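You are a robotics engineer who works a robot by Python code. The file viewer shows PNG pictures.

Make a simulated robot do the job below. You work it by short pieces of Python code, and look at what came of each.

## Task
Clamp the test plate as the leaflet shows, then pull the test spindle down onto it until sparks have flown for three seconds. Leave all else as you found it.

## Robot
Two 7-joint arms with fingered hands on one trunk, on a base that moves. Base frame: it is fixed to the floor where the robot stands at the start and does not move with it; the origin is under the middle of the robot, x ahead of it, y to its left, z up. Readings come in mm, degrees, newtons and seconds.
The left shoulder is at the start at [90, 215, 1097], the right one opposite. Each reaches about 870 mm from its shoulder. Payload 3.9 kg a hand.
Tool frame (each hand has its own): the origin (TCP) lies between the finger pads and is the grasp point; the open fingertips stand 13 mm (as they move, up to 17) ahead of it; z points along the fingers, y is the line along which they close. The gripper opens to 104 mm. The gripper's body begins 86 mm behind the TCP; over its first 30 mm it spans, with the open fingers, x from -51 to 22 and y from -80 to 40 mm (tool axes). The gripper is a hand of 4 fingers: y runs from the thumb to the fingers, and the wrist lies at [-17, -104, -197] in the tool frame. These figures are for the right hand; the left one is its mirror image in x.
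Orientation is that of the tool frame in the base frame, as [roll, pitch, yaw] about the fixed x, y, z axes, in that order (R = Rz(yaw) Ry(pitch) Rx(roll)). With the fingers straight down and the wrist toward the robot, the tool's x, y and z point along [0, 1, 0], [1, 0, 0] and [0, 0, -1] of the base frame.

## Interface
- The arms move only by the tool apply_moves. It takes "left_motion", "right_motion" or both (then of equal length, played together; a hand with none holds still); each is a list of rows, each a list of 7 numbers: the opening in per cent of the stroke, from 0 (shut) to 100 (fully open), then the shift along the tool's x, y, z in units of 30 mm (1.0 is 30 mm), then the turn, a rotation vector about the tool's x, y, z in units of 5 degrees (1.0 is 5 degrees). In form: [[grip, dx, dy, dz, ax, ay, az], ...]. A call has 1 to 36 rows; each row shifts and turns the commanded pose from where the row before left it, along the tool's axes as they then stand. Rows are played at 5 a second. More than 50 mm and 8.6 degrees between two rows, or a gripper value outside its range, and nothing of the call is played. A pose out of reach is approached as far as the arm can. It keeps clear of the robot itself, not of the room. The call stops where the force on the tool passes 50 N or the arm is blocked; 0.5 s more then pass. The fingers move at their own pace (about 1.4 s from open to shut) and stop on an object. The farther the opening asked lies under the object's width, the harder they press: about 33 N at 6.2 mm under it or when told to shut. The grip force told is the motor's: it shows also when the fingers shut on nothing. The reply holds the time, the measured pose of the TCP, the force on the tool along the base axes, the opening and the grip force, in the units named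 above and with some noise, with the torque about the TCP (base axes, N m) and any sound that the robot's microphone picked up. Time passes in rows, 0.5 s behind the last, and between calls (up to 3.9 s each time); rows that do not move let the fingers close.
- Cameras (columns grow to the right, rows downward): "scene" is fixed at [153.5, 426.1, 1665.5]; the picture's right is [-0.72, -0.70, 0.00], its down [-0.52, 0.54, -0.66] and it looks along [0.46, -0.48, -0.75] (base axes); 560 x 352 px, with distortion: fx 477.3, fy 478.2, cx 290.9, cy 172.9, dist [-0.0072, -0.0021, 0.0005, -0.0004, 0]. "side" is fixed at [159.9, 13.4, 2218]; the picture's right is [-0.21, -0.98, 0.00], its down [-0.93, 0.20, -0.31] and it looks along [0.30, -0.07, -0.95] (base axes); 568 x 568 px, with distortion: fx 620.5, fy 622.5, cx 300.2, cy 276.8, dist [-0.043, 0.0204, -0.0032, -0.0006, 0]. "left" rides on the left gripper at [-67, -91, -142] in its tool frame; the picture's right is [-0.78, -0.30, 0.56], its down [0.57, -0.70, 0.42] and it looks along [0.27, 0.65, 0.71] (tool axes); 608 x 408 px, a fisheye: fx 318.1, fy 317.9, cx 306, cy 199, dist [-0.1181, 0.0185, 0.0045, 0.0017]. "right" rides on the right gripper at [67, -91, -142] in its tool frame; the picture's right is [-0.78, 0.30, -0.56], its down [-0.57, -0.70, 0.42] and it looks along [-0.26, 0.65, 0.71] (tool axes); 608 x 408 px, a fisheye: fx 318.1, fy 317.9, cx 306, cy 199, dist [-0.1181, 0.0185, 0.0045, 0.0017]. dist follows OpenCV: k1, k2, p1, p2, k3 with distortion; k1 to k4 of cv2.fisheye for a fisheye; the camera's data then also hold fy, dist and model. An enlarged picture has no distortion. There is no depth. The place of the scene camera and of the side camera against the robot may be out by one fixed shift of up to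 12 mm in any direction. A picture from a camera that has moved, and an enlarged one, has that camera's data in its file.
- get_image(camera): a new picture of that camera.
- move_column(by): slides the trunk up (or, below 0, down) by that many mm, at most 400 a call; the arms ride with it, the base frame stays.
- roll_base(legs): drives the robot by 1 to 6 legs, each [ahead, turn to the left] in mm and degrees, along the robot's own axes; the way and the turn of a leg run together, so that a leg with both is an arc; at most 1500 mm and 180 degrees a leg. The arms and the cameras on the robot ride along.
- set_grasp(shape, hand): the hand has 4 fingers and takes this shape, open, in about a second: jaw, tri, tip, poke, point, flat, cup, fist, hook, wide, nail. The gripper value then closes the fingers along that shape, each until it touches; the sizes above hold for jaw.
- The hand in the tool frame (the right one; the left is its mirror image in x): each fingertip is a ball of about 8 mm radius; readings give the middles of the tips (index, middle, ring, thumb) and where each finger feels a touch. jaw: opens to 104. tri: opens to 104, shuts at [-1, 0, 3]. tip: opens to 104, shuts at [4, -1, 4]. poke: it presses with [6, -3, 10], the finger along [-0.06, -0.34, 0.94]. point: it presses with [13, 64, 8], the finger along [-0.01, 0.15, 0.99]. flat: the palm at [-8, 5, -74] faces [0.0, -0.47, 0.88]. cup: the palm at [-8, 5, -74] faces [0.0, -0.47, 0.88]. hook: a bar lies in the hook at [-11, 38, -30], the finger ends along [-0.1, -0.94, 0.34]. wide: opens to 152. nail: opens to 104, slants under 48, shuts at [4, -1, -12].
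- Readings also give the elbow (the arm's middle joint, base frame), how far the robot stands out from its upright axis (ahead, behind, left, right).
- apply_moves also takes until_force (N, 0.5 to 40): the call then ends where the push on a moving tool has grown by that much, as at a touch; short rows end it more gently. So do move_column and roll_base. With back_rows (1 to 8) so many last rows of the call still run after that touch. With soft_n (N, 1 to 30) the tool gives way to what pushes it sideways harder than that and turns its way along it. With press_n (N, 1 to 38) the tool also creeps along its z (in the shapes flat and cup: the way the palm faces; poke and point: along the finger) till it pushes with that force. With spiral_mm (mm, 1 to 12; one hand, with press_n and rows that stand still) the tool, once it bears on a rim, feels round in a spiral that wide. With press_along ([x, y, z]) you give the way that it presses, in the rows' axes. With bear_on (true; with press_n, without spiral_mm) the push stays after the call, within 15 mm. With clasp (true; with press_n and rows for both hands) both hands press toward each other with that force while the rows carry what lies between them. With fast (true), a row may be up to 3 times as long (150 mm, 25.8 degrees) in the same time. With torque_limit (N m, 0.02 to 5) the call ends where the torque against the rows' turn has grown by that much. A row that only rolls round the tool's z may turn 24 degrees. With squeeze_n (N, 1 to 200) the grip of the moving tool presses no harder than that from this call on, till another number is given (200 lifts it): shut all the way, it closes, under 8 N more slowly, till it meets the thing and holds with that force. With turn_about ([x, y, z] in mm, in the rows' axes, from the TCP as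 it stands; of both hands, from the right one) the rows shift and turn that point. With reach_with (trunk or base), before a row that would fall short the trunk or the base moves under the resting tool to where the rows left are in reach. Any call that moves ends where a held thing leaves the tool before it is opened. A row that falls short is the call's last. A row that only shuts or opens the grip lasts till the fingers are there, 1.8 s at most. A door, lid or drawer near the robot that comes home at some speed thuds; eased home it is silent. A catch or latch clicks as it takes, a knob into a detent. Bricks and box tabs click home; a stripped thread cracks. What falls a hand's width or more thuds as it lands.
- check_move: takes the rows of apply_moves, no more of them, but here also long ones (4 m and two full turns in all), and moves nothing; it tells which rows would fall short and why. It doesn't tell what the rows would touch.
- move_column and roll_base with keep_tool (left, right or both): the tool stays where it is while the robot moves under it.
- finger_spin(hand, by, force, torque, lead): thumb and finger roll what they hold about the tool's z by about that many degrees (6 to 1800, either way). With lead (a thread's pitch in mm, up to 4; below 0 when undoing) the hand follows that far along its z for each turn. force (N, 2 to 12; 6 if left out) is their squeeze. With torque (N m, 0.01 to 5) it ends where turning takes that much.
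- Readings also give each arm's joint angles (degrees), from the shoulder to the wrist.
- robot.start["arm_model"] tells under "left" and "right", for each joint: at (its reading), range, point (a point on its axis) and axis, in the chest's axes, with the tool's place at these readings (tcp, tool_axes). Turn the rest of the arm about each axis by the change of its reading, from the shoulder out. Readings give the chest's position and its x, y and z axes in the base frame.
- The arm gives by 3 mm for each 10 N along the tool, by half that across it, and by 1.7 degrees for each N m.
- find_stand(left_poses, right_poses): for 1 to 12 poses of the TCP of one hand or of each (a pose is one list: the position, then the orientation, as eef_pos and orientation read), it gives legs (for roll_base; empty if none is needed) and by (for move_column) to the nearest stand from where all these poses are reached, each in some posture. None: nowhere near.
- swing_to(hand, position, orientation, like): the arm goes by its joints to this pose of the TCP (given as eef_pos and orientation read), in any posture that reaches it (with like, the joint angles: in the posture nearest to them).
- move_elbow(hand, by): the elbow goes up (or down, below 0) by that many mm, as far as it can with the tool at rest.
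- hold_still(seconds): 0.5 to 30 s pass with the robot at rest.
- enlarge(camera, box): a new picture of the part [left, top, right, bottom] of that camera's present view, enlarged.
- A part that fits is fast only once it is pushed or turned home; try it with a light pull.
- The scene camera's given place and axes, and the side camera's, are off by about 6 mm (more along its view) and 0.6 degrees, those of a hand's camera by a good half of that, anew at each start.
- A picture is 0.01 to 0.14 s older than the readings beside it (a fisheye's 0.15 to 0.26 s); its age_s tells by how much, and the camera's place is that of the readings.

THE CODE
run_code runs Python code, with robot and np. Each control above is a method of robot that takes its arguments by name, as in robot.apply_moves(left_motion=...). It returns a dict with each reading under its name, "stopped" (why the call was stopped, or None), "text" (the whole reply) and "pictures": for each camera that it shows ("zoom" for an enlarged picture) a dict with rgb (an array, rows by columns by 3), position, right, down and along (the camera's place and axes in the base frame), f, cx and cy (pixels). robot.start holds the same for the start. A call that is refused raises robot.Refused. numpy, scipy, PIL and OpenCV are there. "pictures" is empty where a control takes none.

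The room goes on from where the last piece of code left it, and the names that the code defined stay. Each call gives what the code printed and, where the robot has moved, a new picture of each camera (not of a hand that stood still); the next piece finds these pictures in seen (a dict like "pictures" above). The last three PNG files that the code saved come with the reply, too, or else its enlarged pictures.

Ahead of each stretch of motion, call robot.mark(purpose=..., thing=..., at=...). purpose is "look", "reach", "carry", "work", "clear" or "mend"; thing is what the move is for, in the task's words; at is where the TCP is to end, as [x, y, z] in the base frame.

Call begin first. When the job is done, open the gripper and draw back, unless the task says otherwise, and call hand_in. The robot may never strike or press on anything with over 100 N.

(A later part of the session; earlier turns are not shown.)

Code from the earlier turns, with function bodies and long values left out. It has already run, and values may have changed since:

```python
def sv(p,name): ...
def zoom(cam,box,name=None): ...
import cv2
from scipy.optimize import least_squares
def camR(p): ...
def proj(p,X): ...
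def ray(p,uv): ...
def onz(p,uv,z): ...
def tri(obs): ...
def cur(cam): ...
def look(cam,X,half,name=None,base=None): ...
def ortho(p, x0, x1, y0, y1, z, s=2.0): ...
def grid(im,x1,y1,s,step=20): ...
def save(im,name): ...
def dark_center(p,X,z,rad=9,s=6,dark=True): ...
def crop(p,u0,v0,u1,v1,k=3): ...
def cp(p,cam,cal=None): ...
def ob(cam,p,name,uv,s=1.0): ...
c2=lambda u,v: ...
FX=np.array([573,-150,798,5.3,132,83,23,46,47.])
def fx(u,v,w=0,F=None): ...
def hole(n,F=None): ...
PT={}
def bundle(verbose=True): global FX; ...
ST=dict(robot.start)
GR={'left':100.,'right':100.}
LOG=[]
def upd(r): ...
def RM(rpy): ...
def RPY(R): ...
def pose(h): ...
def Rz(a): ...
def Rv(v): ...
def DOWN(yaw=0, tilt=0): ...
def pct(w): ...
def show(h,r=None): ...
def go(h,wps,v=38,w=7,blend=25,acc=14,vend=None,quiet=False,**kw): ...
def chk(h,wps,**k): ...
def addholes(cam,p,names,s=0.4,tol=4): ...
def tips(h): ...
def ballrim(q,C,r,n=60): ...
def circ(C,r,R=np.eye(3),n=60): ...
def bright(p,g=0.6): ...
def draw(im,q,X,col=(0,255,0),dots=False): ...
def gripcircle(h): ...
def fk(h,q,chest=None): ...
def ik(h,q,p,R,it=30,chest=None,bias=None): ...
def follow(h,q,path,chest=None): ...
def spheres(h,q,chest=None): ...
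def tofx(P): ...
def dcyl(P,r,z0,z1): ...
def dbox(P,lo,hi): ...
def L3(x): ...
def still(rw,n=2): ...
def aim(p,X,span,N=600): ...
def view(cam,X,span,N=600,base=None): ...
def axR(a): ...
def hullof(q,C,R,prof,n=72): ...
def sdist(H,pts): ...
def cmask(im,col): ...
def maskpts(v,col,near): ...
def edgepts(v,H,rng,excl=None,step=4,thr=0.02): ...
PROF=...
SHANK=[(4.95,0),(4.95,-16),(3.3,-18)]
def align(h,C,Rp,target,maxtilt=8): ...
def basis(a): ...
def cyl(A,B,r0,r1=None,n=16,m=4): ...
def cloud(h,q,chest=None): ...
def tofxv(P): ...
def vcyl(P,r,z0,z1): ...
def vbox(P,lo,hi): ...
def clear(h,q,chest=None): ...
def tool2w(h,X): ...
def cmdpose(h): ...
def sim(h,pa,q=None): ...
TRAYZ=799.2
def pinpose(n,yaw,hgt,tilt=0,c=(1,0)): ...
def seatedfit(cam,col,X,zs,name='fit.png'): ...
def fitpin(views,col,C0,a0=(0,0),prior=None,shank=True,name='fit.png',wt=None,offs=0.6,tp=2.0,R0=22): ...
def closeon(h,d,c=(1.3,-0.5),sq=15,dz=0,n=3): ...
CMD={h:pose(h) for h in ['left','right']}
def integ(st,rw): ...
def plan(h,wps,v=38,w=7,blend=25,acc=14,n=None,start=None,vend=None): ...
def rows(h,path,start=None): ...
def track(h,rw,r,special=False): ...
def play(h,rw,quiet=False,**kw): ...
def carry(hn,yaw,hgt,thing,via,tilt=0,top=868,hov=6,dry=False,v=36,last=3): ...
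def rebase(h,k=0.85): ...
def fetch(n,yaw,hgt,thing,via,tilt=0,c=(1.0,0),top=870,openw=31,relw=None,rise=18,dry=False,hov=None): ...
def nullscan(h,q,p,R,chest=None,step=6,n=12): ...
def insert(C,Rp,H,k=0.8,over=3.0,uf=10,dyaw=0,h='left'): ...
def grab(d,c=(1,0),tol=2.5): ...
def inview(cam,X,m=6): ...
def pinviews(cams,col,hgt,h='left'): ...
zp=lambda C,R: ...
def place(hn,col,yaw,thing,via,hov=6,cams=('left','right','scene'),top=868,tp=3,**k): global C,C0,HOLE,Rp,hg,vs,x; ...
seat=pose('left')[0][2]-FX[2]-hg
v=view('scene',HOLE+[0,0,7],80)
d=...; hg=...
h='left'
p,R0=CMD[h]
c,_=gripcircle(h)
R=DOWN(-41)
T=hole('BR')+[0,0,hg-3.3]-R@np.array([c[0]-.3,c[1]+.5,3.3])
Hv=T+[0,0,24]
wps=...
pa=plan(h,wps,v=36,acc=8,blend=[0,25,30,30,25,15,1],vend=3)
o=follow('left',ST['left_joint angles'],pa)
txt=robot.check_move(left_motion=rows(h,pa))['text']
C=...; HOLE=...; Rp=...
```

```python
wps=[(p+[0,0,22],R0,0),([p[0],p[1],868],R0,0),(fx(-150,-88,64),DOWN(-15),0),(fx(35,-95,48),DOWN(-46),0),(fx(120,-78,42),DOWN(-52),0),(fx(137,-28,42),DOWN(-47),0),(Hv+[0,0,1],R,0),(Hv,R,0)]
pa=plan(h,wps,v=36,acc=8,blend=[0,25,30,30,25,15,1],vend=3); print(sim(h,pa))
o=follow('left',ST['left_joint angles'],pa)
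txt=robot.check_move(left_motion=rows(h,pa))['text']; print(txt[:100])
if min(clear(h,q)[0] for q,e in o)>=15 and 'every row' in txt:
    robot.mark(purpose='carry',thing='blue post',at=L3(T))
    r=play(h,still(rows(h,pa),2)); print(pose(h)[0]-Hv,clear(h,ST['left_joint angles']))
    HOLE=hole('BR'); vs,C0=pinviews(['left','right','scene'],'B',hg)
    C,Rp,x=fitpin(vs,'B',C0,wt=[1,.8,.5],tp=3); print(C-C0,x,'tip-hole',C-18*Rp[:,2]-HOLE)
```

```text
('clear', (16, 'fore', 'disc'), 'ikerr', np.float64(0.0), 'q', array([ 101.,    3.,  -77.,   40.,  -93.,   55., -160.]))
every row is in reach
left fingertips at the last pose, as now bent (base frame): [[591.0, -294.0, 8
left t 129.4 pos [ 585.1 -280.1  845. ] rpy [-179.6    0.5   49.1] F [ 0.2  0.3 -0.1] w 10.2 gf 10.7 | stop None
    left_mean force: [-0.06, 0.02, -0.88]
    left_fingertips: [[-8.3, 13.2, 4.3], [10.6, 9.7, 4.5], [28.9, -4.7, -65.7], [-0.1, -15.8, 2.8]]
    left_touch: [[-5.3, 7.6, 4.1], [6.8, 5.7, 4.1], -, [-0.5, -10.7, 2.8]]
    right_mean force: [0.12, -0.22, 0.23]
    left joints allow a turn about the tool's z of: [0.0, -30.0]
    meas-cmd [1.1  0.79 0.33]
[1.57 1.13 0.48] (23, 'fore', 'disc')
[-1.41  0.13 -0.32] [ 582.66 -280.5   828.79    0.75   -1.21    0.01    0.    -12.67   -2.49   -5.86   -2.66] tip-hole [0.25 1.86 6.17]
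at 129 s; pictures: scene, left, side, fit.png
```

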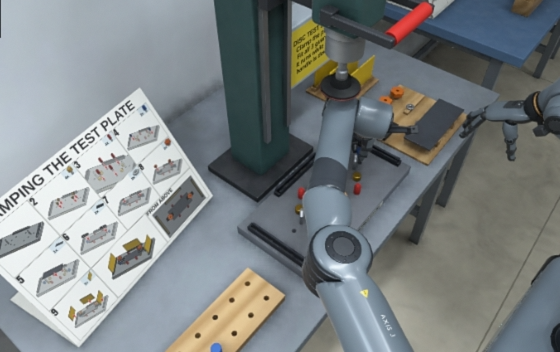

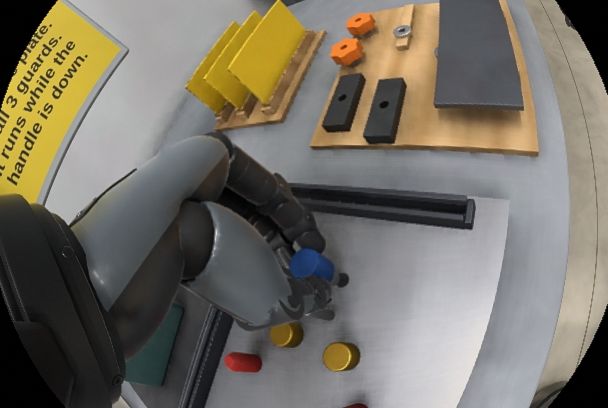

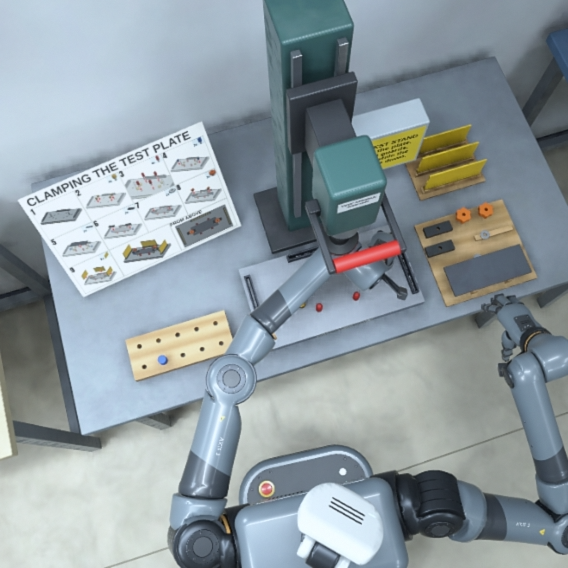

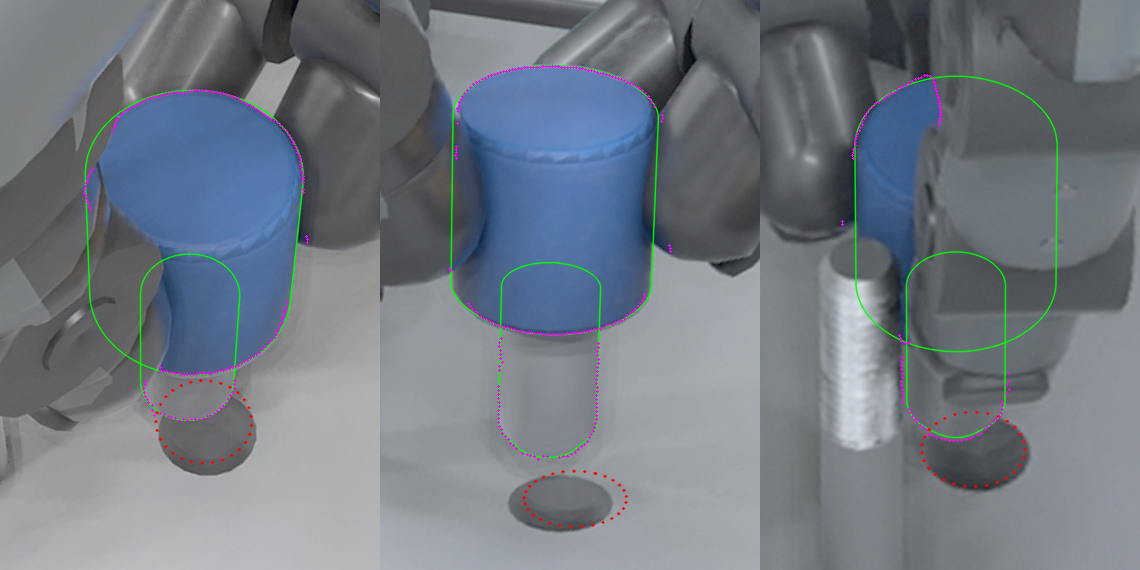

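```python
ZT2=zoom('left',[310,0,550,160],'z1.png')
C=HOLE+[1.0,1.85,6.2]+18*Rp[:,2]
rebase('left')
T,RT=insert(C,Rp,HOLE,k=0.7)
seat=pose('left')[0][2]-FX[2]-hg; print('seat',seat)
v=view('right',HOLE+[0,0,12],80); save(bright(v,0.6),'b.png')
```

```text
7 ('clear', (24, 'fore', 'disc'), 'ikerr', np.float64(0.0), 'q', array([  98.,    3.,  -79.,   42.,  -94.,   52., -159.]))
left t 131.0 pos [ 584.2 -281.3  837. ] rpy [178.8   0.7  49. ] F [ 0.4 -0.1  0. ] w 10.1 gf 14.7 | stop stopped in row 5 (left hand): the force on the tool changed by as much as was asked; the commanded pose now lies on the row's line, as far along as the tool got
    left_fingertips: [[-8.3, 13.2, 4.3], [10.7, 9.8, 4.4], [28.9, -4.7, -65.7], [0.8, -15.8, 1.8]]
    left_touch: [[-5.1, 9.1, 4.4], [6.9, 7.1, 4.0], -, [0.3, -10.3, 3.1]]
    left joints allow a turn about the tool's z of: [0.0, -30.0]
    stopped in row 5 (left hand): the force on the tool changed by as much as was asked; the commanded pose now lies on the row's line, as far along as the tool got
    meas-cmd [0. 0. 0.]
seat err [ 0.42  0.15 16.19] (31, 'fore', 'disc')
seat 16.47815054686248
at 131 s; pictures: scene, left, side, z1.png, b.png
```

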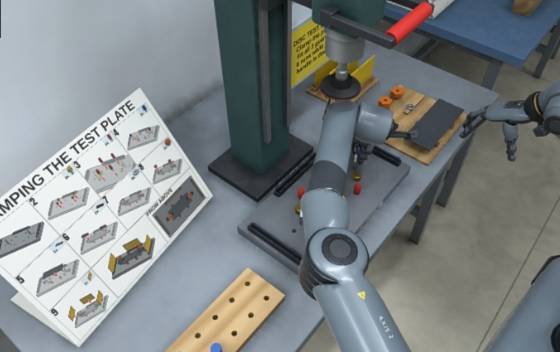

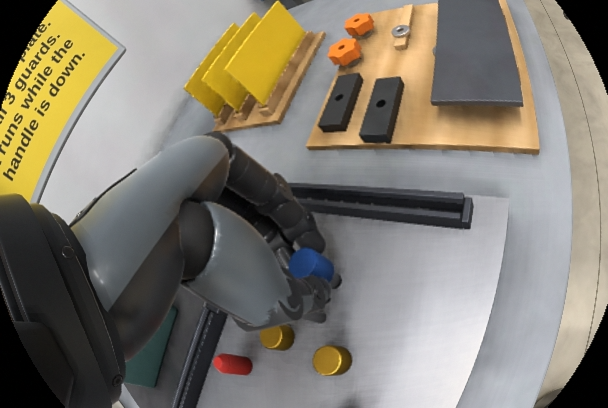

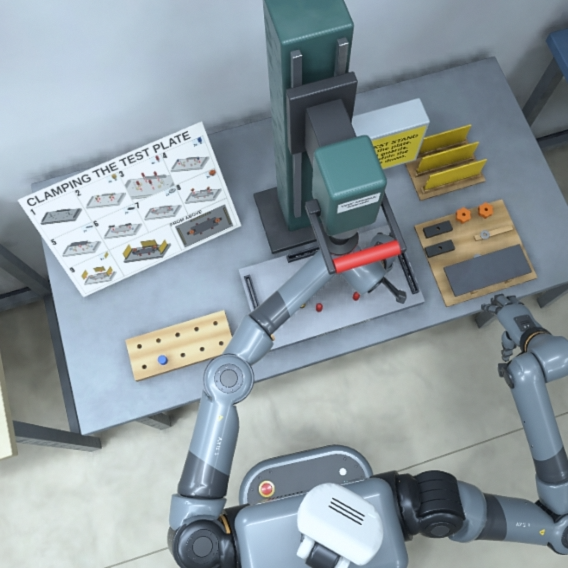

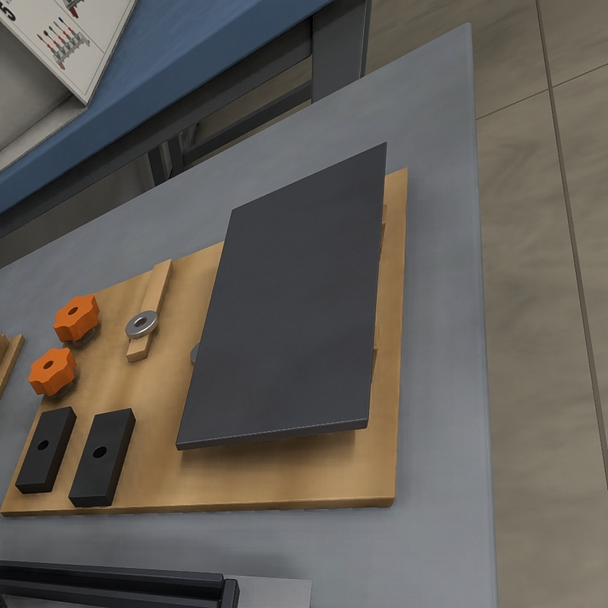

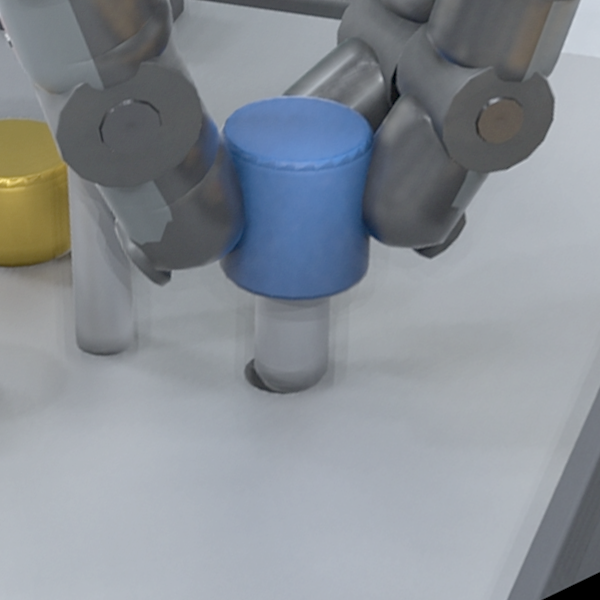

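```python
vv=[view(cm,HOLE+[0,0,4],36,N=450) for cm in ['left','right','scene']]
save(np.hstack([bright(v,0.7) for v in vv]),'a.png')
for v in vv: print(v['right'],v['along'])
```

```text
[-0.1  -0.99  0.  ] [ 0.55 -0.06 -0.83]
[ 0.39 -0.92  0.  ] [ 0.77  0.33 -0.54]
[-0.85 -0.52  0.  ] [ 0.36 -0.59 -0.72]
at 131 s; pictures: a.png
```

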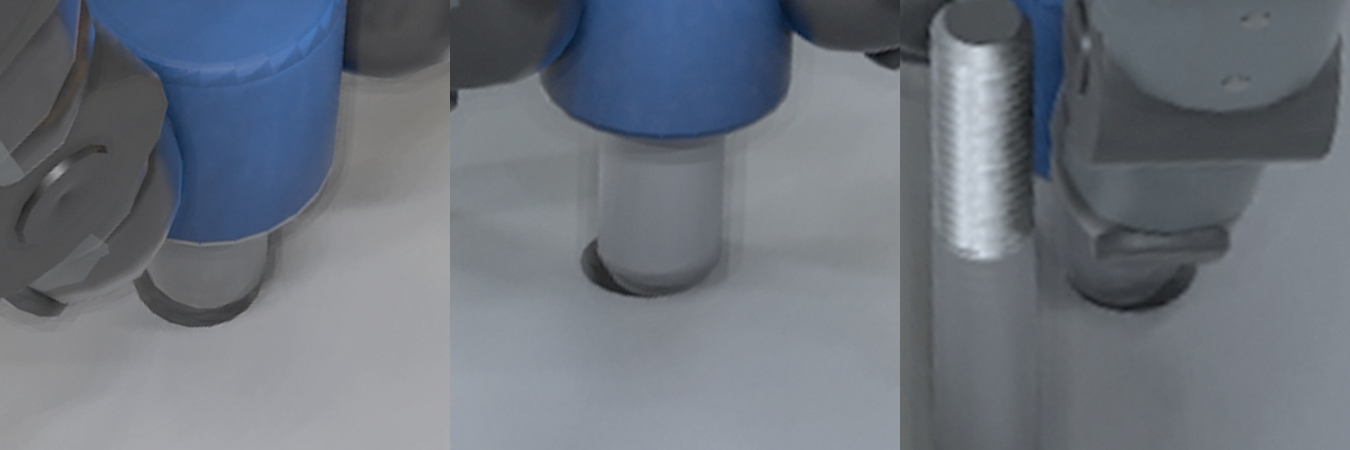

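```python
h='left'; p,R=CMD[h]; e=np.array([-1.15,0.65,0])
pa=[(p+e+[0,0,0.3],R,0),(p+e-[0,0,1.5],R,0)]+[(p+e-[0,0,z_],R,0) for z_ in [4,8,12,16,19.5]]
r=play(h,rows(h,pa),until_force=10)
seat=pose('left')[0][2]-FX[2]-hg; print('seat',seat)
v=view('right',HOLE+[0,0,12],80); save(bright(v,0.6),'b.png')
```

```text
left t 132.9 pos [ 583.6 -281.2  819.8] rpy [179.2   0.7  49.1] F [ 0.7 -0.3  5.2] w 11.2 gf 15.3 | stop None
    left_fingertips: [[-8.3, 13.2, 4.3], [10.7, 9.8, 4.4], [28.9, -4.7, -65.7], [-0.2, -15.6, 2.1]]
    left_touch: [[-4.8, 8.1, 4.7], [7.0, 6.0, 4.4], -, [0.8, -9.4, 2.6]]
    left joints allow a turn about the tool's z of: [0.0, -30.0]
    meas-cmd [ 0.55 -0.55  2.3 ]
seat -0.7218494531375654
at 133 s; pictures: scene, left, side, b.png
```

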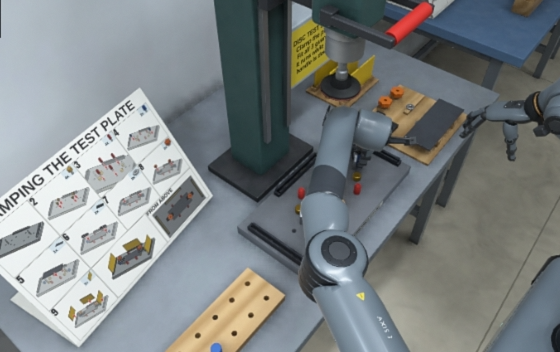

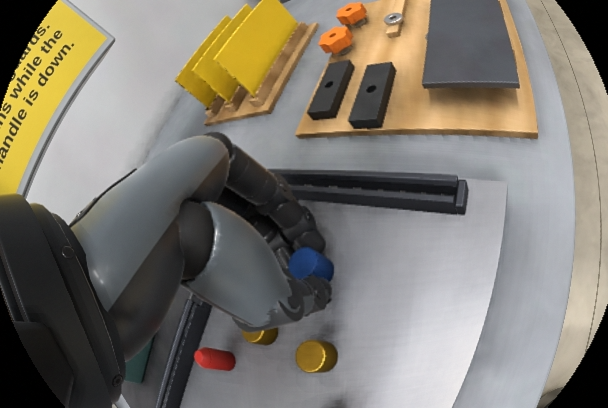

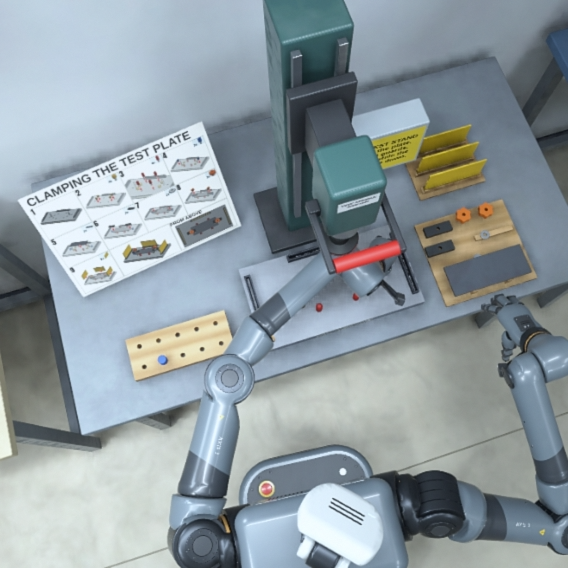

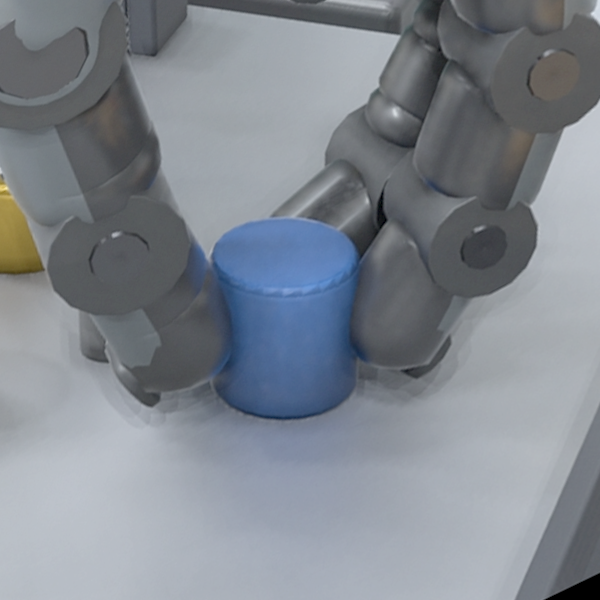

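```python
h='left'; st=CMD[h]; T,R=pinpose('n3',12,17,0,(0.5,-0.5)); g1=pct(26); g=pct(31); hov=TRAYZ+48
wps=[(pose(h)[0]+[0,0,22],st[1],g1),(fx(137,-28,39),DOWN(-47),g1),(fx(120,-78,41),DOWN(-52),g),(fx(35,-95,48),DOWN(-46),g),(fx(-150,-88,56),DOWN(-15),g),([T[0],T[1],864],R,g),([T[0],T[1],hov],R,g)]
GR[h]=g1; pa=plan(h,wps,v=38,acc=9,blend=[4,15,25,30,30,14],vend=5); print(len(pa),sim(h,pa))
rw=[[g1,0,0,0,0,0,0]]+rows(h,pa); txt=robot.check_move(left_motion=rw)['text']; print(txt[:60])
if 'every row' in txt and sim(h,pa)[1][0]>=15:
    robot.mark(purpose='reach',thing='blue post',at=L3(T))
    r=play(h,rw); rebase(h,0.6)
    r=go(h,[(T+[0,0,0.3],R,None)],v=16,acc=6,vend=3)
    p,R=pose(h); d=R.T@(np.array([PT['n3'][0],PT['n3'][1],TRAYZ+13.7])-p); print(d)
    if grab(d,c=(0.5,-0.5)):
        place('BL','B',13,'blue post',[(-200,-25,868,0.8)],top=858,last=16)
```

```text
21 ('clear', (17, 'fore', 'disc'), 'ikerr', np.float64(0.0), 'q', array([  94.,  106.,  -89.,  128., -106.,   61., -119.]))
every row is in reach
left fingertips at the last pose, as n
left t 139.0 pos [475.7 267.7 849.5] rpy [-179.6   -0.5  101.9] F [-0.5  0.   0.6] w 30.1 gf 0.1 | stop None
    left_fingertips: [[-9.6, 23.1, 3.7], [11.1, 22.7, 4.0], [30.6, -7.7, -54.1], [-1.0, -23.9, 2.3]]
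    left joints allow a turn about the tool's z of: [30.0, -310.0]
    meas-cmd [-0.02 -0.1   1.61]
left t 140.3 pos [475.7 267.5 818.2] rpy [-179.8   -0.2  101.9] F [-0.7 -0.5 -0.6] w 30.1 gf 0.1 | stop None
    left_fingertips: [[-9.6, 23.1, 3.7], [11.1, 22.7, 4.0], [30.6, -7.7, -54.1], [-1.0, -23.9, 2.3]]
    left joints allow a turn about the tool's z of: [30.0, -310.0]
    meas-cmd [-0.02 -0.24  1.19]
[ 0.81 -0.39  5.3 ]
left t 142.0 pos [475.6 267.5 817.8] rpy [-179.8   -0.2  101.9] F [0.4 0.6 0.6] w 12.6 gf 12.0 | stop None
    left_mean force: [0.02, 0.33, -0.02]
    left_fingertips: [[-8.1, 13.9, 3.7], [10.3, 12.0, 2.3], [29.9, -7.6, -59.4], [0.2, -15.3, 2.5]]
    left_touch: [[-5.2, 9.7, 3.8], [7.5, 7.9, 2.8], -, [0.8, -9.2, 3.4]]
    right_mean force: [0.04, -0.07, 0.13]
    left joints allow a turn about the tool's z of: [30.0, -310.0]
    meas-cmd [-0.08 -0.17  0.55]
(array([-0.2 ,  0.37,  2.83]), np.float64(15.67117899015386))
14 ('clear', (86, 'fore', 'disc'), 'ikerr', np.float64(0.0), 'q', array([  99.,   43.,  -82.,   95., -112.,   82.,  -92.]))
every row is in reach
left fingertips at the last pose, as now bent (base frame): [[573.0, -24.0, 821.0], [567.0, -6.0, 822.0], [544.0, 8.0, 885.0], [543.0, -23.0, 822.0]]
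14 ('clear', (86, 'fore', 'disc'), 'ikerr', np.float64(0.0), 'q', array([  99.,   43.,  -82.,   95., -112.,   82.,  -92.]))
left t 144.2 pos [508.4 123.4 867.5] rpy [-179.8   -0.1  102.5] F [-0.4  0.2 -0.2] w 0.2 gf 6.2 | stop stopped in row 9 (left hand): the held thing left the tool; the commanded pose is now the measured one
    left_fingertips: [[-6.5, 7.9, 4.3], [10.6, 5.6, 3.9], [30.3, -7.1, -54.4], [0.4, -8.0, 2.5]]
    left joints allow a turn about the tool's z of: [50.0, -300.0]
    stopped in row 9 (left hand): the held thing left the tool; the commanded pose is now the measured one
    meas-cmd [0. 0. 0.]
hover err [-48.56 143.55  20.28] (array([1.39, 1.88, 3.57]), np.float64(9.928848194819489)) (196, 'cam', 'disc')
[-0.22  0.17  0.  ] [509.7  125.34 848.9    0.06  -0.04  -0.     0.     0.     0.  ] tip-hole [-48.23 145.79  26.27]
at 144 s; pictures: scene, left, side, fit.png
```

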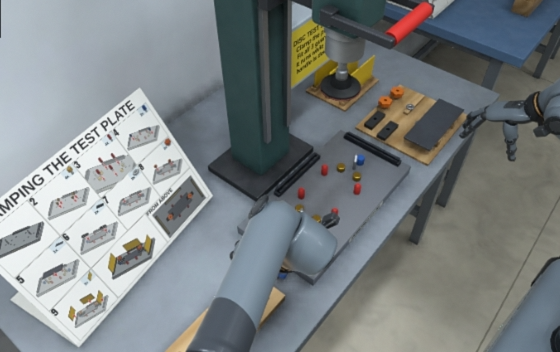

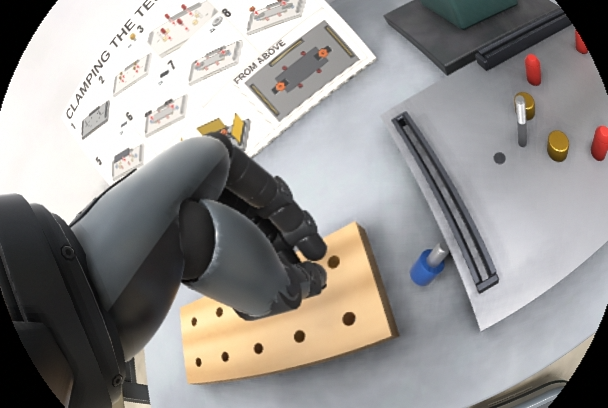

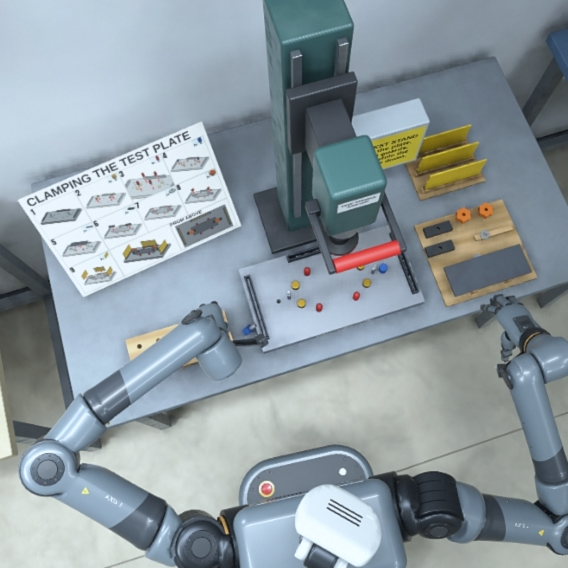

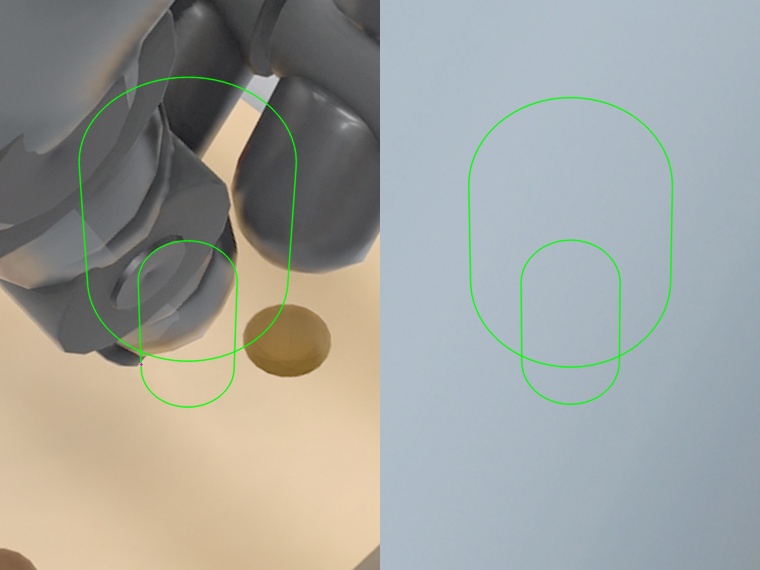

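```python
print([l for l in LOG[-1]['text'].split('\n') if 'sound' in l.lower() or 'hear' in l.lower()])
r=upd(robot.hold_still(seconds=2.0)); show('left',r)
X=np.array([495,62,788.])
v1=view('left',X,130); v2=view('side',X,130)
save(np.hstack([bright(v1,0.8),bright(v2,0.8)]),'a.png')
```

```text
[]
left t 146.2 pos [509.3 121.8 868. ] rpy [-179.8   -0.2  102.5] F [-0.2 -0.4 -0.1] w 0.2 gf 14.5 | stop None
    left_mean force: [0.03, 0.01, 0.0]
    left_fingertips: [[-7.6, 5.5, 4.0], [10.9, 2.8, 3.5], [29.5, -4.6, -64.7], [0.0, -3.0, 2.8]]
    right_mean force: [-0.02, -0.06, -0.06]
at 148 s; pictures: scene, side, a.png
```

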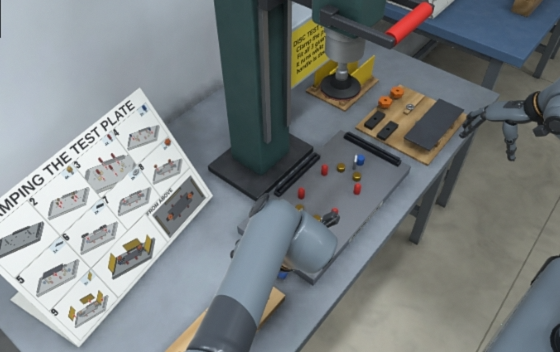

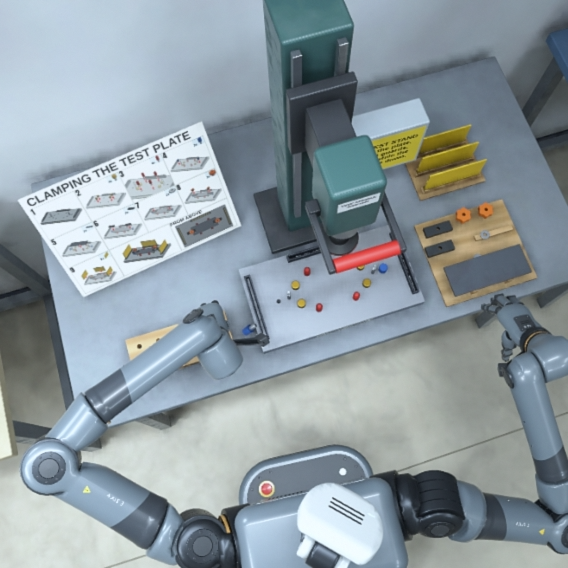

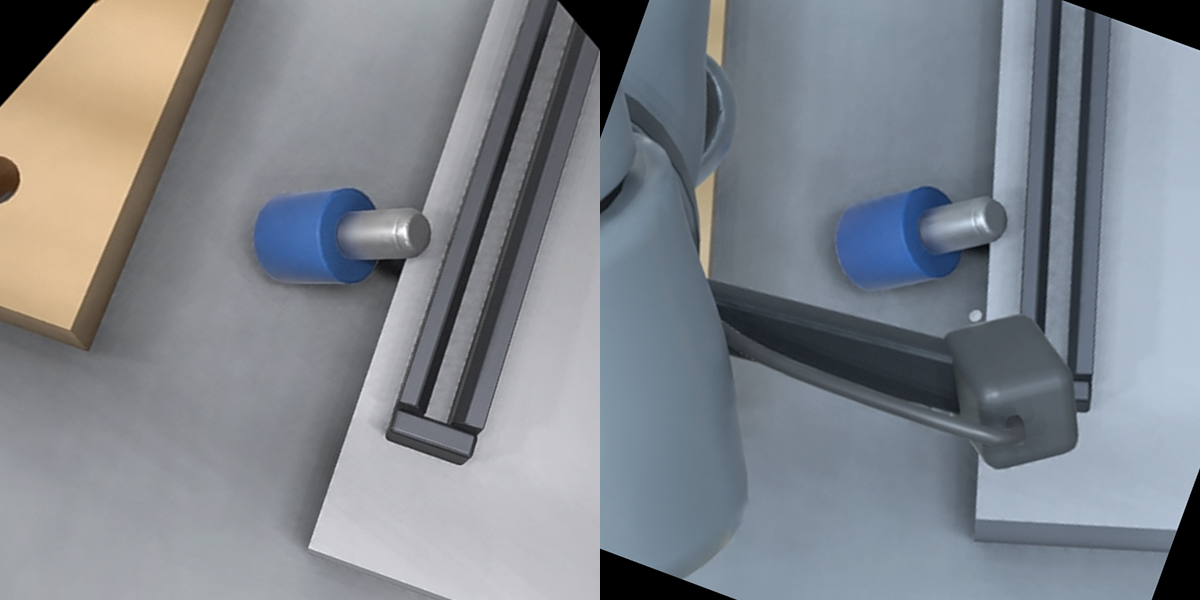

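```python
def axG(az,el):
    a=np.array([np.cos(np.radians(el))*np.cos(np.radians(az)),np.cos(np.radians(el))*np.sin(np.radians(az)),np.sin(np.radians(el))]); return basis(a)
def fitany(views,col,C0,az,el,offs=0.3,name='fit.png',wt=None,prior=None):
    # az, el: direction from shoulder to head top
    nv=len(views); x=np.r_[C0,az,el,np.zeros(2*nv)]; hp=PROF[col]; sp=SHANK; wt=wt or [1]*nv
    MP=[maskpts(v,col,np.array(C0)+axG(az,el)[:,2]*10) for v in views]; EP=[np.zeros((0,2))]*nv
    for sc,rng in [(10,0),(4,0),(3,16),(2,8),(1.5,5)]:
        C,R=x[:3],axG(*x[3:5])
        if rng:
            EP=[]
            for i,v in enumerate(views):
                o=x[5+2*i:7+2*i]; Hh=hullof(v,C,R,hp)+o; EP.append(edgepts(v,hullof(v,C,R,sp)+o,rng,lambda p:sdist(Hh,p[None])[0]<rng+4))
        def res(x):
            C,R=x[:3],axG(*x[3:5]); out=[]
            for i,(v,m,e,w) in enumerate(zip(views,MP,EP,wt)):
                o=x[5+2*i:7+2*i]
                if len(m): d=sdist(hullof(v,C,R,hp)+o,m)+0.5; out.append(w*0.35*d/np.sqrt(1+(d/np.where(d>0,2*sc,sc))**2))
                if len(e): d=sdist(hullof(v,C,R,sp)+o,e); out.append(w*0.35*d/np.sqrt(1+(d/sc)**2))
                out.append(o/10/(offs if i else 0.02))
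            out.append((x[3:5]-[az,el])/15); out.append((x[:3]-C0)/5)
            if prior: out.append(prior(C,R))
            return np.concatenate(out)
        x=least_squares(res,x,x_scale=np.r_[1,1,1,2,2,[10]*2*nv]).x
    C,R=x[:3],axG(*x[3:5]); ims=[]
    for i,(v,m,e) in enumerate(zip(views,MP,EP)):
        im=bright(v,0.7)
        for pr in(hp,sp): cv2.polylines(im,[np.round((hullof(v,C,R,pr)+x[5+2*i:7+2*i])*16).astype(np.int32)],True,(0,255,0),1,cv2.LINE_AA,4)
        for u in np.vstack([m,e]): cv2.circle(im,(int(round(u[0])),int(round(u[1]))),1,(255,0,255),-1)
        ims.append(im[50:550,50:550])
    save(np.hstack(ims),name); return C,R,x
tip,e1=tri([(v1,(414,233)),(v2,(993,216)-np.array([600,0]))]); sh,e2=tri([(v1,(348,236)),(v2,(333,232))]); print(tip,e1,sh,e2)
a=(sh-tip)/np.linalg.norm(sh-tip); az=np.degrees(np.arctan2(a[1],a[0])); el=np.degrees(np.arcsin(a[2])); print(az,el)
vs=[view(cm,sh,60) for cm in ['left','side']]
C,Rp,x=fitany(vs,'B',sh,az,el,wt=[1,.6]); print(x, 'lowest',min(circ(C+Rp[:,2]*19.3,10,Rp)[:,2]),'tip',tofx(C-18*Rp[:,2]),'headmid',C+10*Rp[:,2],tofx(C+10*Rp[:,2]))
print(tofx(PT['tfr']),tofx(PT['tnr']))
```

```text
[509.98  44.29 813.91] [0.12 0.12] [506.33  56.55 807.05] [0. 0.]
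106.58166080579909 -28.208149346221404
[508.9   56.49 800.48  99.   -42.17   0.02  -0.03  -2.71   6.39] lowest 780.1108809250499 tip [-199.15  -40.83  812.56] headmid [507.74  63.81 793.77] [-219.86  -42.17  793.77]
[-260.71   19.44  799.12] [-260.72  -80.37  799.12]
at 151 s; pictures: fit.png
```

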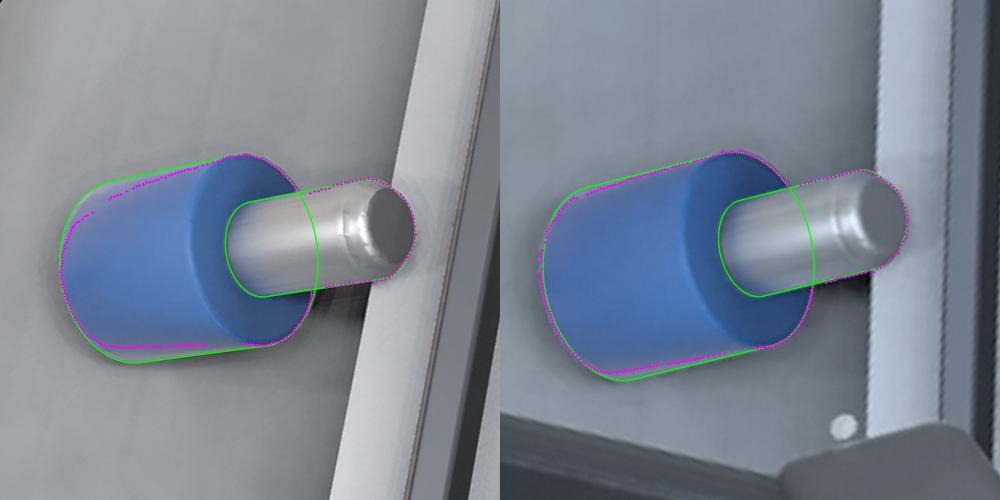

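```python
HM=C+10*Rp[:,2]; PINC,PINR=C.copy(),Rp.copy()
h='left'; robot.mark(purpose='mend',thing='blue post',at=L3(HM))
r=upd(robot.set_grasp(shape='tip',hand=h)); GR[h]=100; show(h,r); CMD[h]=pose(h)
Rg=DOWN(9)@Rv([0,-20,0]); Tg=HM-Rg@np.array([-4,0,3.5])
r=go(h,[(Tg+[0,3,48],Rg,pct(33))],v=14,w=4,acc=6)
r=upd(robot.hold_still(seconds=0.6)); show(h,r)
z=zoom('left',[240,170,420,350],'z1.png')
```

```text
left t 152.1 pos [509.2 121.8 868. ] rpy [-179.8   -0.2  102.5] F [-0.9  1.1 -0.5] w 95.5 gf 0.1 | stop None
    left_fingertips: [[-12.8, 54.7, 4.0], [10.1, -4.8, -43.1], [30.3, -6.4, -55.1], [1.3, -55.8, 2.9]]
left t 154.1 pos [508.1  70.5 843.6] rpy [179.8  19.9  99.2] F [-0.4  0.4 -0.1] w 36.0 gf 6.6 | stop None
    left_fingertips: [[-8.0, 19.3, 3.7], [10.7, -4.0, -46.0], [30.3, -6.4, -55.1], [-0.5, -28.4, 2.7]]
    left joints allow a turn about the tool's z of: [30.0, -300.0]
    meas-cmd [ 0.79 -0.84 -0.06]
left t 154.7 pos [508.1  70.8 843.4] rpy [179.9  19.8  99.2] F [ 0.6 -0.2 -0.3] w 33.1 gf 0.0 | stop None
    left_mean force: [0.1, 0.1, -0.17]
    left_fingertips: [[-9.5, 23.6, 3.9], [10.7, -4.0, -46.0], [30.2, -7.1, -54.4], [-0.1, -25.4, 3.0]]
    right_mean force: [0.23, -0.1, 0.11]
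at 155 s; pictures: scene, left, side, z1.png
```

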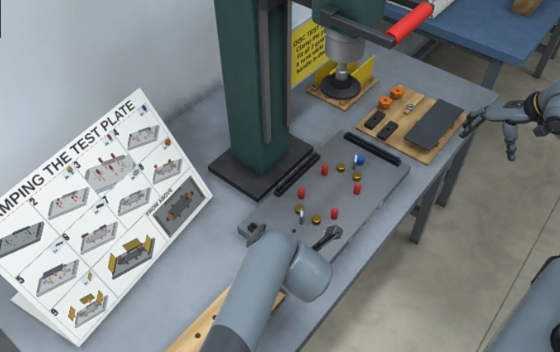

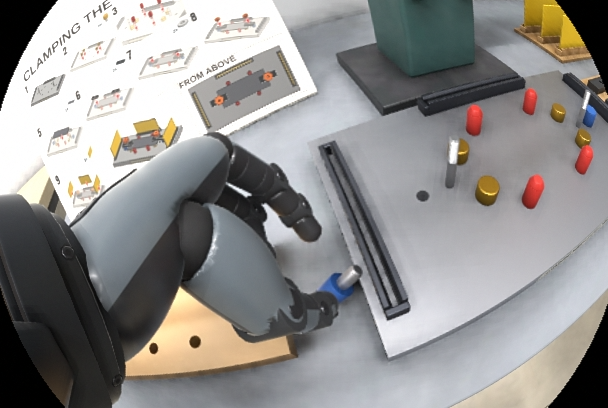

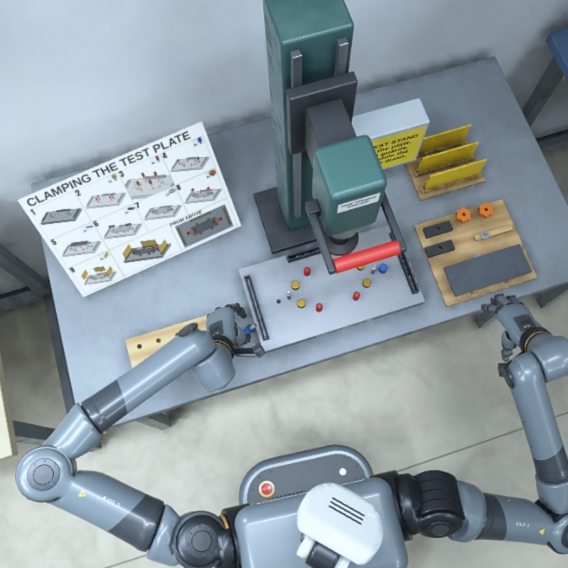

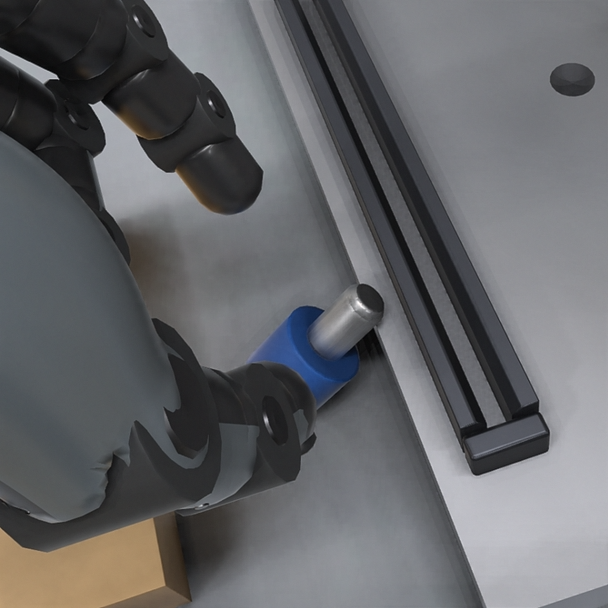

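```python
PF=Rv([0,0,14.2]); PC=np.array([-4.1,-0.7,3.5])
def pinchpose(X,yaw,t):
    R=DOWN(yaw)@Rv([0,t,0])@PF.T; return np.array(X)-R@PC,R
vs=[view(cm,PINC,60) for cm in ['left']]
C,Rp,x=fitany(vs,'B',PINC,99,-42.2,prior=lambda C,R:np.r_[(C[2]-800.3)/0.3,(R[2,2]+0.671)/0.01]); print(x)
HM=(C+PINC)/2+9.5*PINR[:,2]
Tg,Rg=pinchpose(HM,9,-20); rebase(h,0.6)
r=go(h,[(Tg+[0,2,22],Rg,pct(33)),(Tg,Rg,None)],v=9,w=4,acc=4,vend=2,blend=8,until_force=4)
p,R=pose(h); print('head in pinch frame',PF.T@(R.T@(HM-p)-PC))
z=zoom('left',[240,170,420,350],'z1.png')
```

```text
[508.96  54.98 800.28 105.84 -42.07   0.     0.  ]
left t 157.1 pos [507.2  68.3 795.8] rpy [-174.9   19.5  114. ] F [-0.3 -0.6 -0.9] w 33.1 gf 0.0 | stop None
    left_fingertips: [[-9.5, 23.6, 3.9], [10.7, -4.0, -46.0], [30.2, -7.1, -54.4], [-0.1, -25.4, 3.0]]
    left joints allow a turn about the tool's z of: [50.0, -290.0]
    meas-cmd [ 0.34  0.44 -0.05]
head in pinch frame [-0.53 -0.58  0.13]
at 157 s; pictures: scene, left, side, fit.png, z1.png
```

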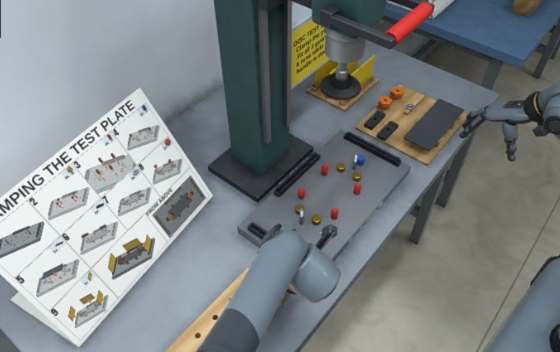

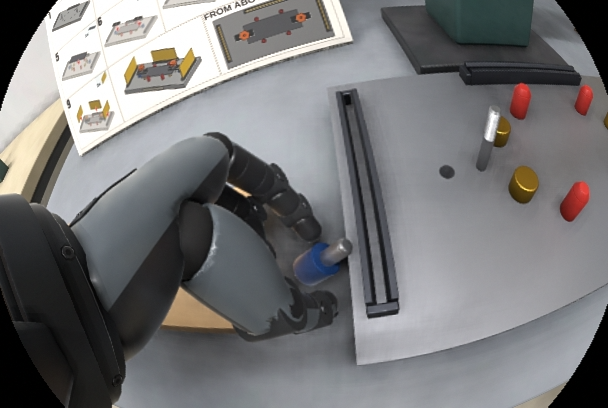

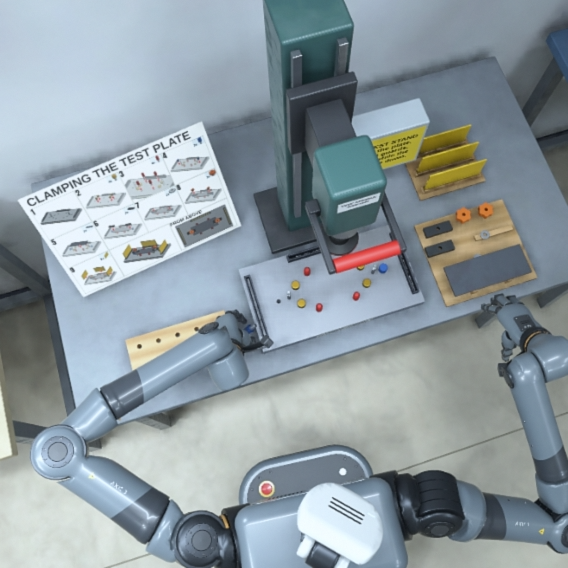

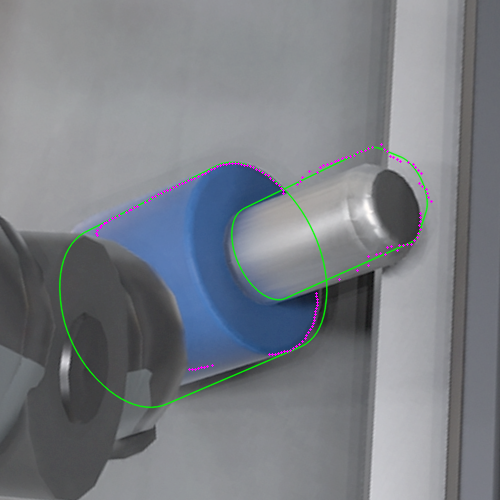

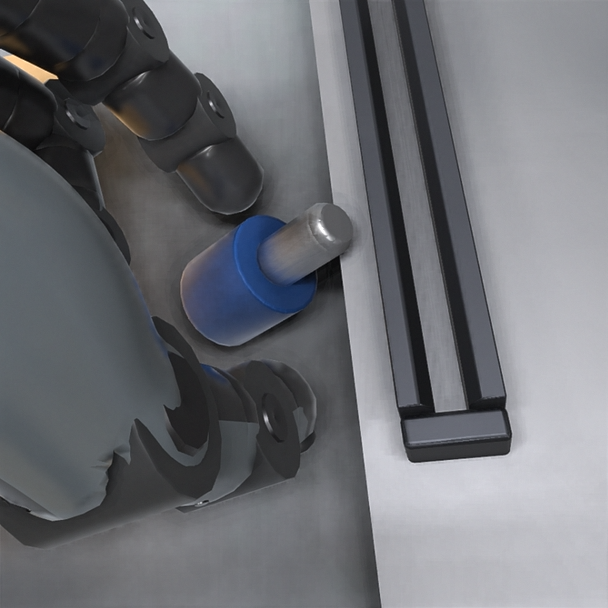

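```python
r=play(h,[[0,0,0,0,0,0,0]]*5,squeeze_n=10)
v=view('left',PINC,60); im=bright(v,0.7)
for pr in (PROF['B'],SHANK): cv2.polylines(im,[np.round(hullof(v,PINC,PINR,pr)*16).astype(np.int32)],True,(0,255,0),1,cv2.LINE_AA,4)
save(im,'a.png')
```

```text
left t 159.2 pos [507.2  68.2 795.5] rpy [-174.9   19.5  114. ] F [ 0.1 -1.3  0. ] w 13.4 gf 10.2 | stop None
    left_mean force: [0.01, 0.02, 0.07]
    left_fingertips: [[-7.6, 12.0, 3.9], [11.4, -4.2, -55.1], [29.8, -7.0, -63.2], [0.9, -17.8, 3.3]]
    left_touch: [[-6.2, 7.8, 4.2], -, -, [-1.5, -11.6, 2.4]]
    right_mean force: [0.06, -0.05, -0.09]
    left joints allow a turn about the tool's z of: [50.0, -290.0]
    meas-cmd [ 0.24  0.24 -0.24]
at 159 s; pictures: scene, left, side, a.png
```

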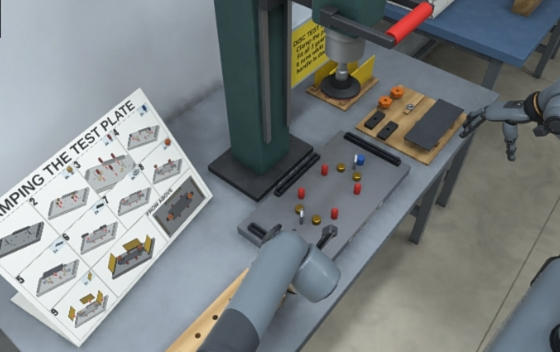

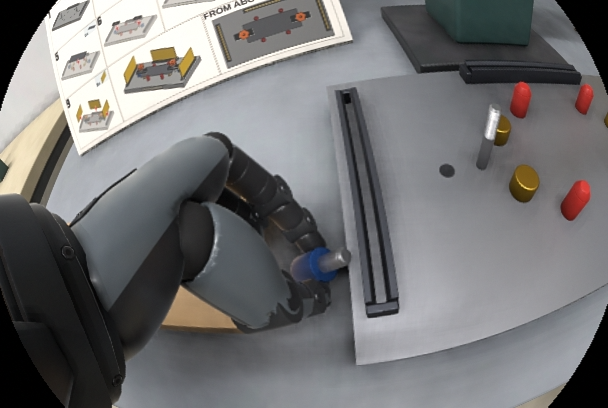

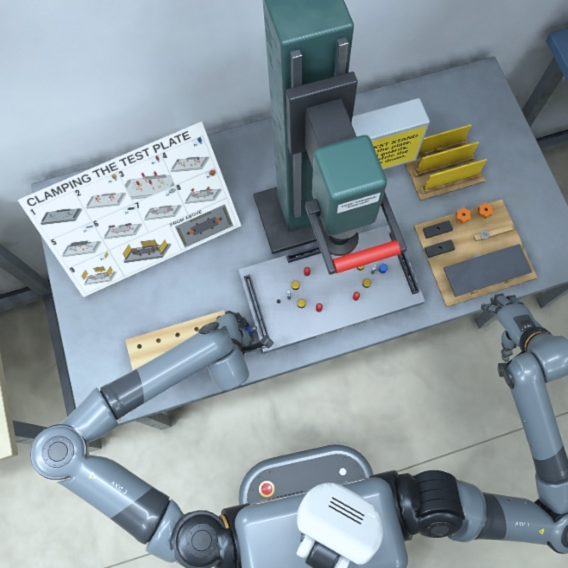

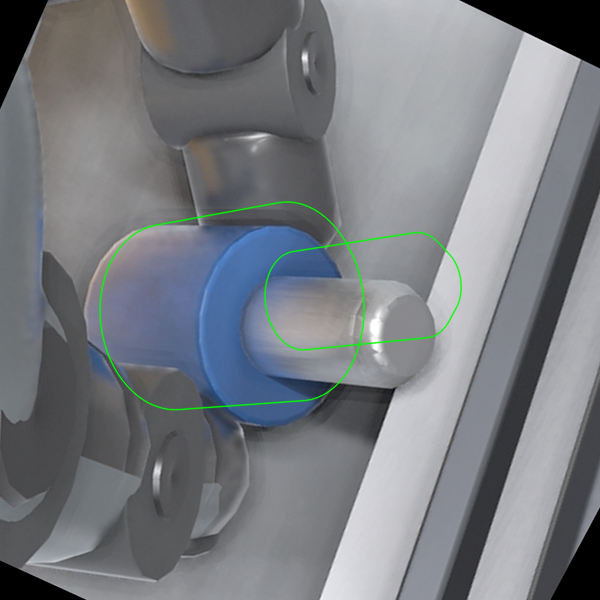

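```python
vs=[view(cm,PINC,60) for cm in ['left','side']]
C,Rp,x=fitany(vs[:1],'B',PINC+[-2,1,0],87,-42.2,prior=lambda C,R:np.r_[(C[2]-800.3)/0.3,(R[2,2]+0.671)/0.01]); print(x)
p,R=pose(h); Ct=R.T@(C-p); At=R.T@Rp[:,2]; print('shoulder in tool',Ct,'axis',At,'head mid',Ct+10*At)
T_=np.array(ST['left_fingertips']); print('pinch mid',(T_[0]+T_[3])/2)
def low(h,q):
    out=[]
    for n,Cc in cloud(h,q).items():
        P=tofxv(Cc); d=np.minimum.reduce([vbox(P,[-700,-175,700],[800,500,780]),vbox(P,[-200,-110,700],[200,100,822]),vbox(P,[-150,-60,700],[150,60,856]),vbox(P,[-510,-81,700],[-260,20,799.2])]); out.append((round(float(d.min())),n))
    return min(out)
HT=np.array([PT['f0'][0],PT['f0'][1],TRAYZ])
for yaw,t in [(-55,55),(-70,55),(-85,55),(-70,60)]:
    T1,R1=pinchpose(HT+[20,0,25],yaw,t)
    pa=plan(h,[(p+[0,4,35],R,0),(T1+[0,-15,22],R1,0),(T1,R1,0)],v=20,w=6,acc=6,blend=[10,10]); o=follow(h,ST['left_joint angles'],pa)
    print(yaw,t,len(pa),min(low(h,q) for q,e in o),o[-1][0].round(),round(o[-1][1]),'axis',R1@At,robot.check_move(left_motion=rows(h,pa))['text'][:120].replace('\n',' '))
```

```text
[505.58  57.05 800.37  88.18 -41.53  -0.    -0.  ]
shoulder in tool [-10.6   -6.12  -0.87] axis [0.86 0.36 0.37] head mid [-2.03 -2.51  2.83]
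pinch mid [-3.35 -2.9   3.6 ]
-55 55 22 (26, 'hand') [ 105.   69. -104.  133. -159.   69. -128.] 0 axis [0.76 0.36 0.54] every row is in reach left fingertips at the last pose, as now bent (base frame): [[565.0, 125.0, 823.0], [521.0, 119.0,
-70 55 23 (26, 'hand') [  94.   82.  -97.  136. -164.   48. -139.] 4 axis [0.83 0.15 0.54] every row is in reach left fingertips at the last pose, as now bent (base frame): [[562.0, 124.0, 823.0], [517.0, 129.0,
-85 55 25 (26, 'hand') [  85.   91.  -90.  133. -164.   23. -150.] 0 axis [ 0.84 -0.07  0.54] every row is in reach left fingertips at the last pose, as now bent (base frame): [[559.0, 123.0, 823.0], [517.0, 140.0,
-70 60 24 (26, 'hand') [  66.   82.  -69.  137. -164.   51. -151.] 19 axis [0.78 0.14 0.61] every row is in reach left fingertips at the last pose, as now bent (base frame): [[562.0, 124.0, 823.0], [514.0, 128.0,
at 159 s; pictures: scene, side, fit.png
```

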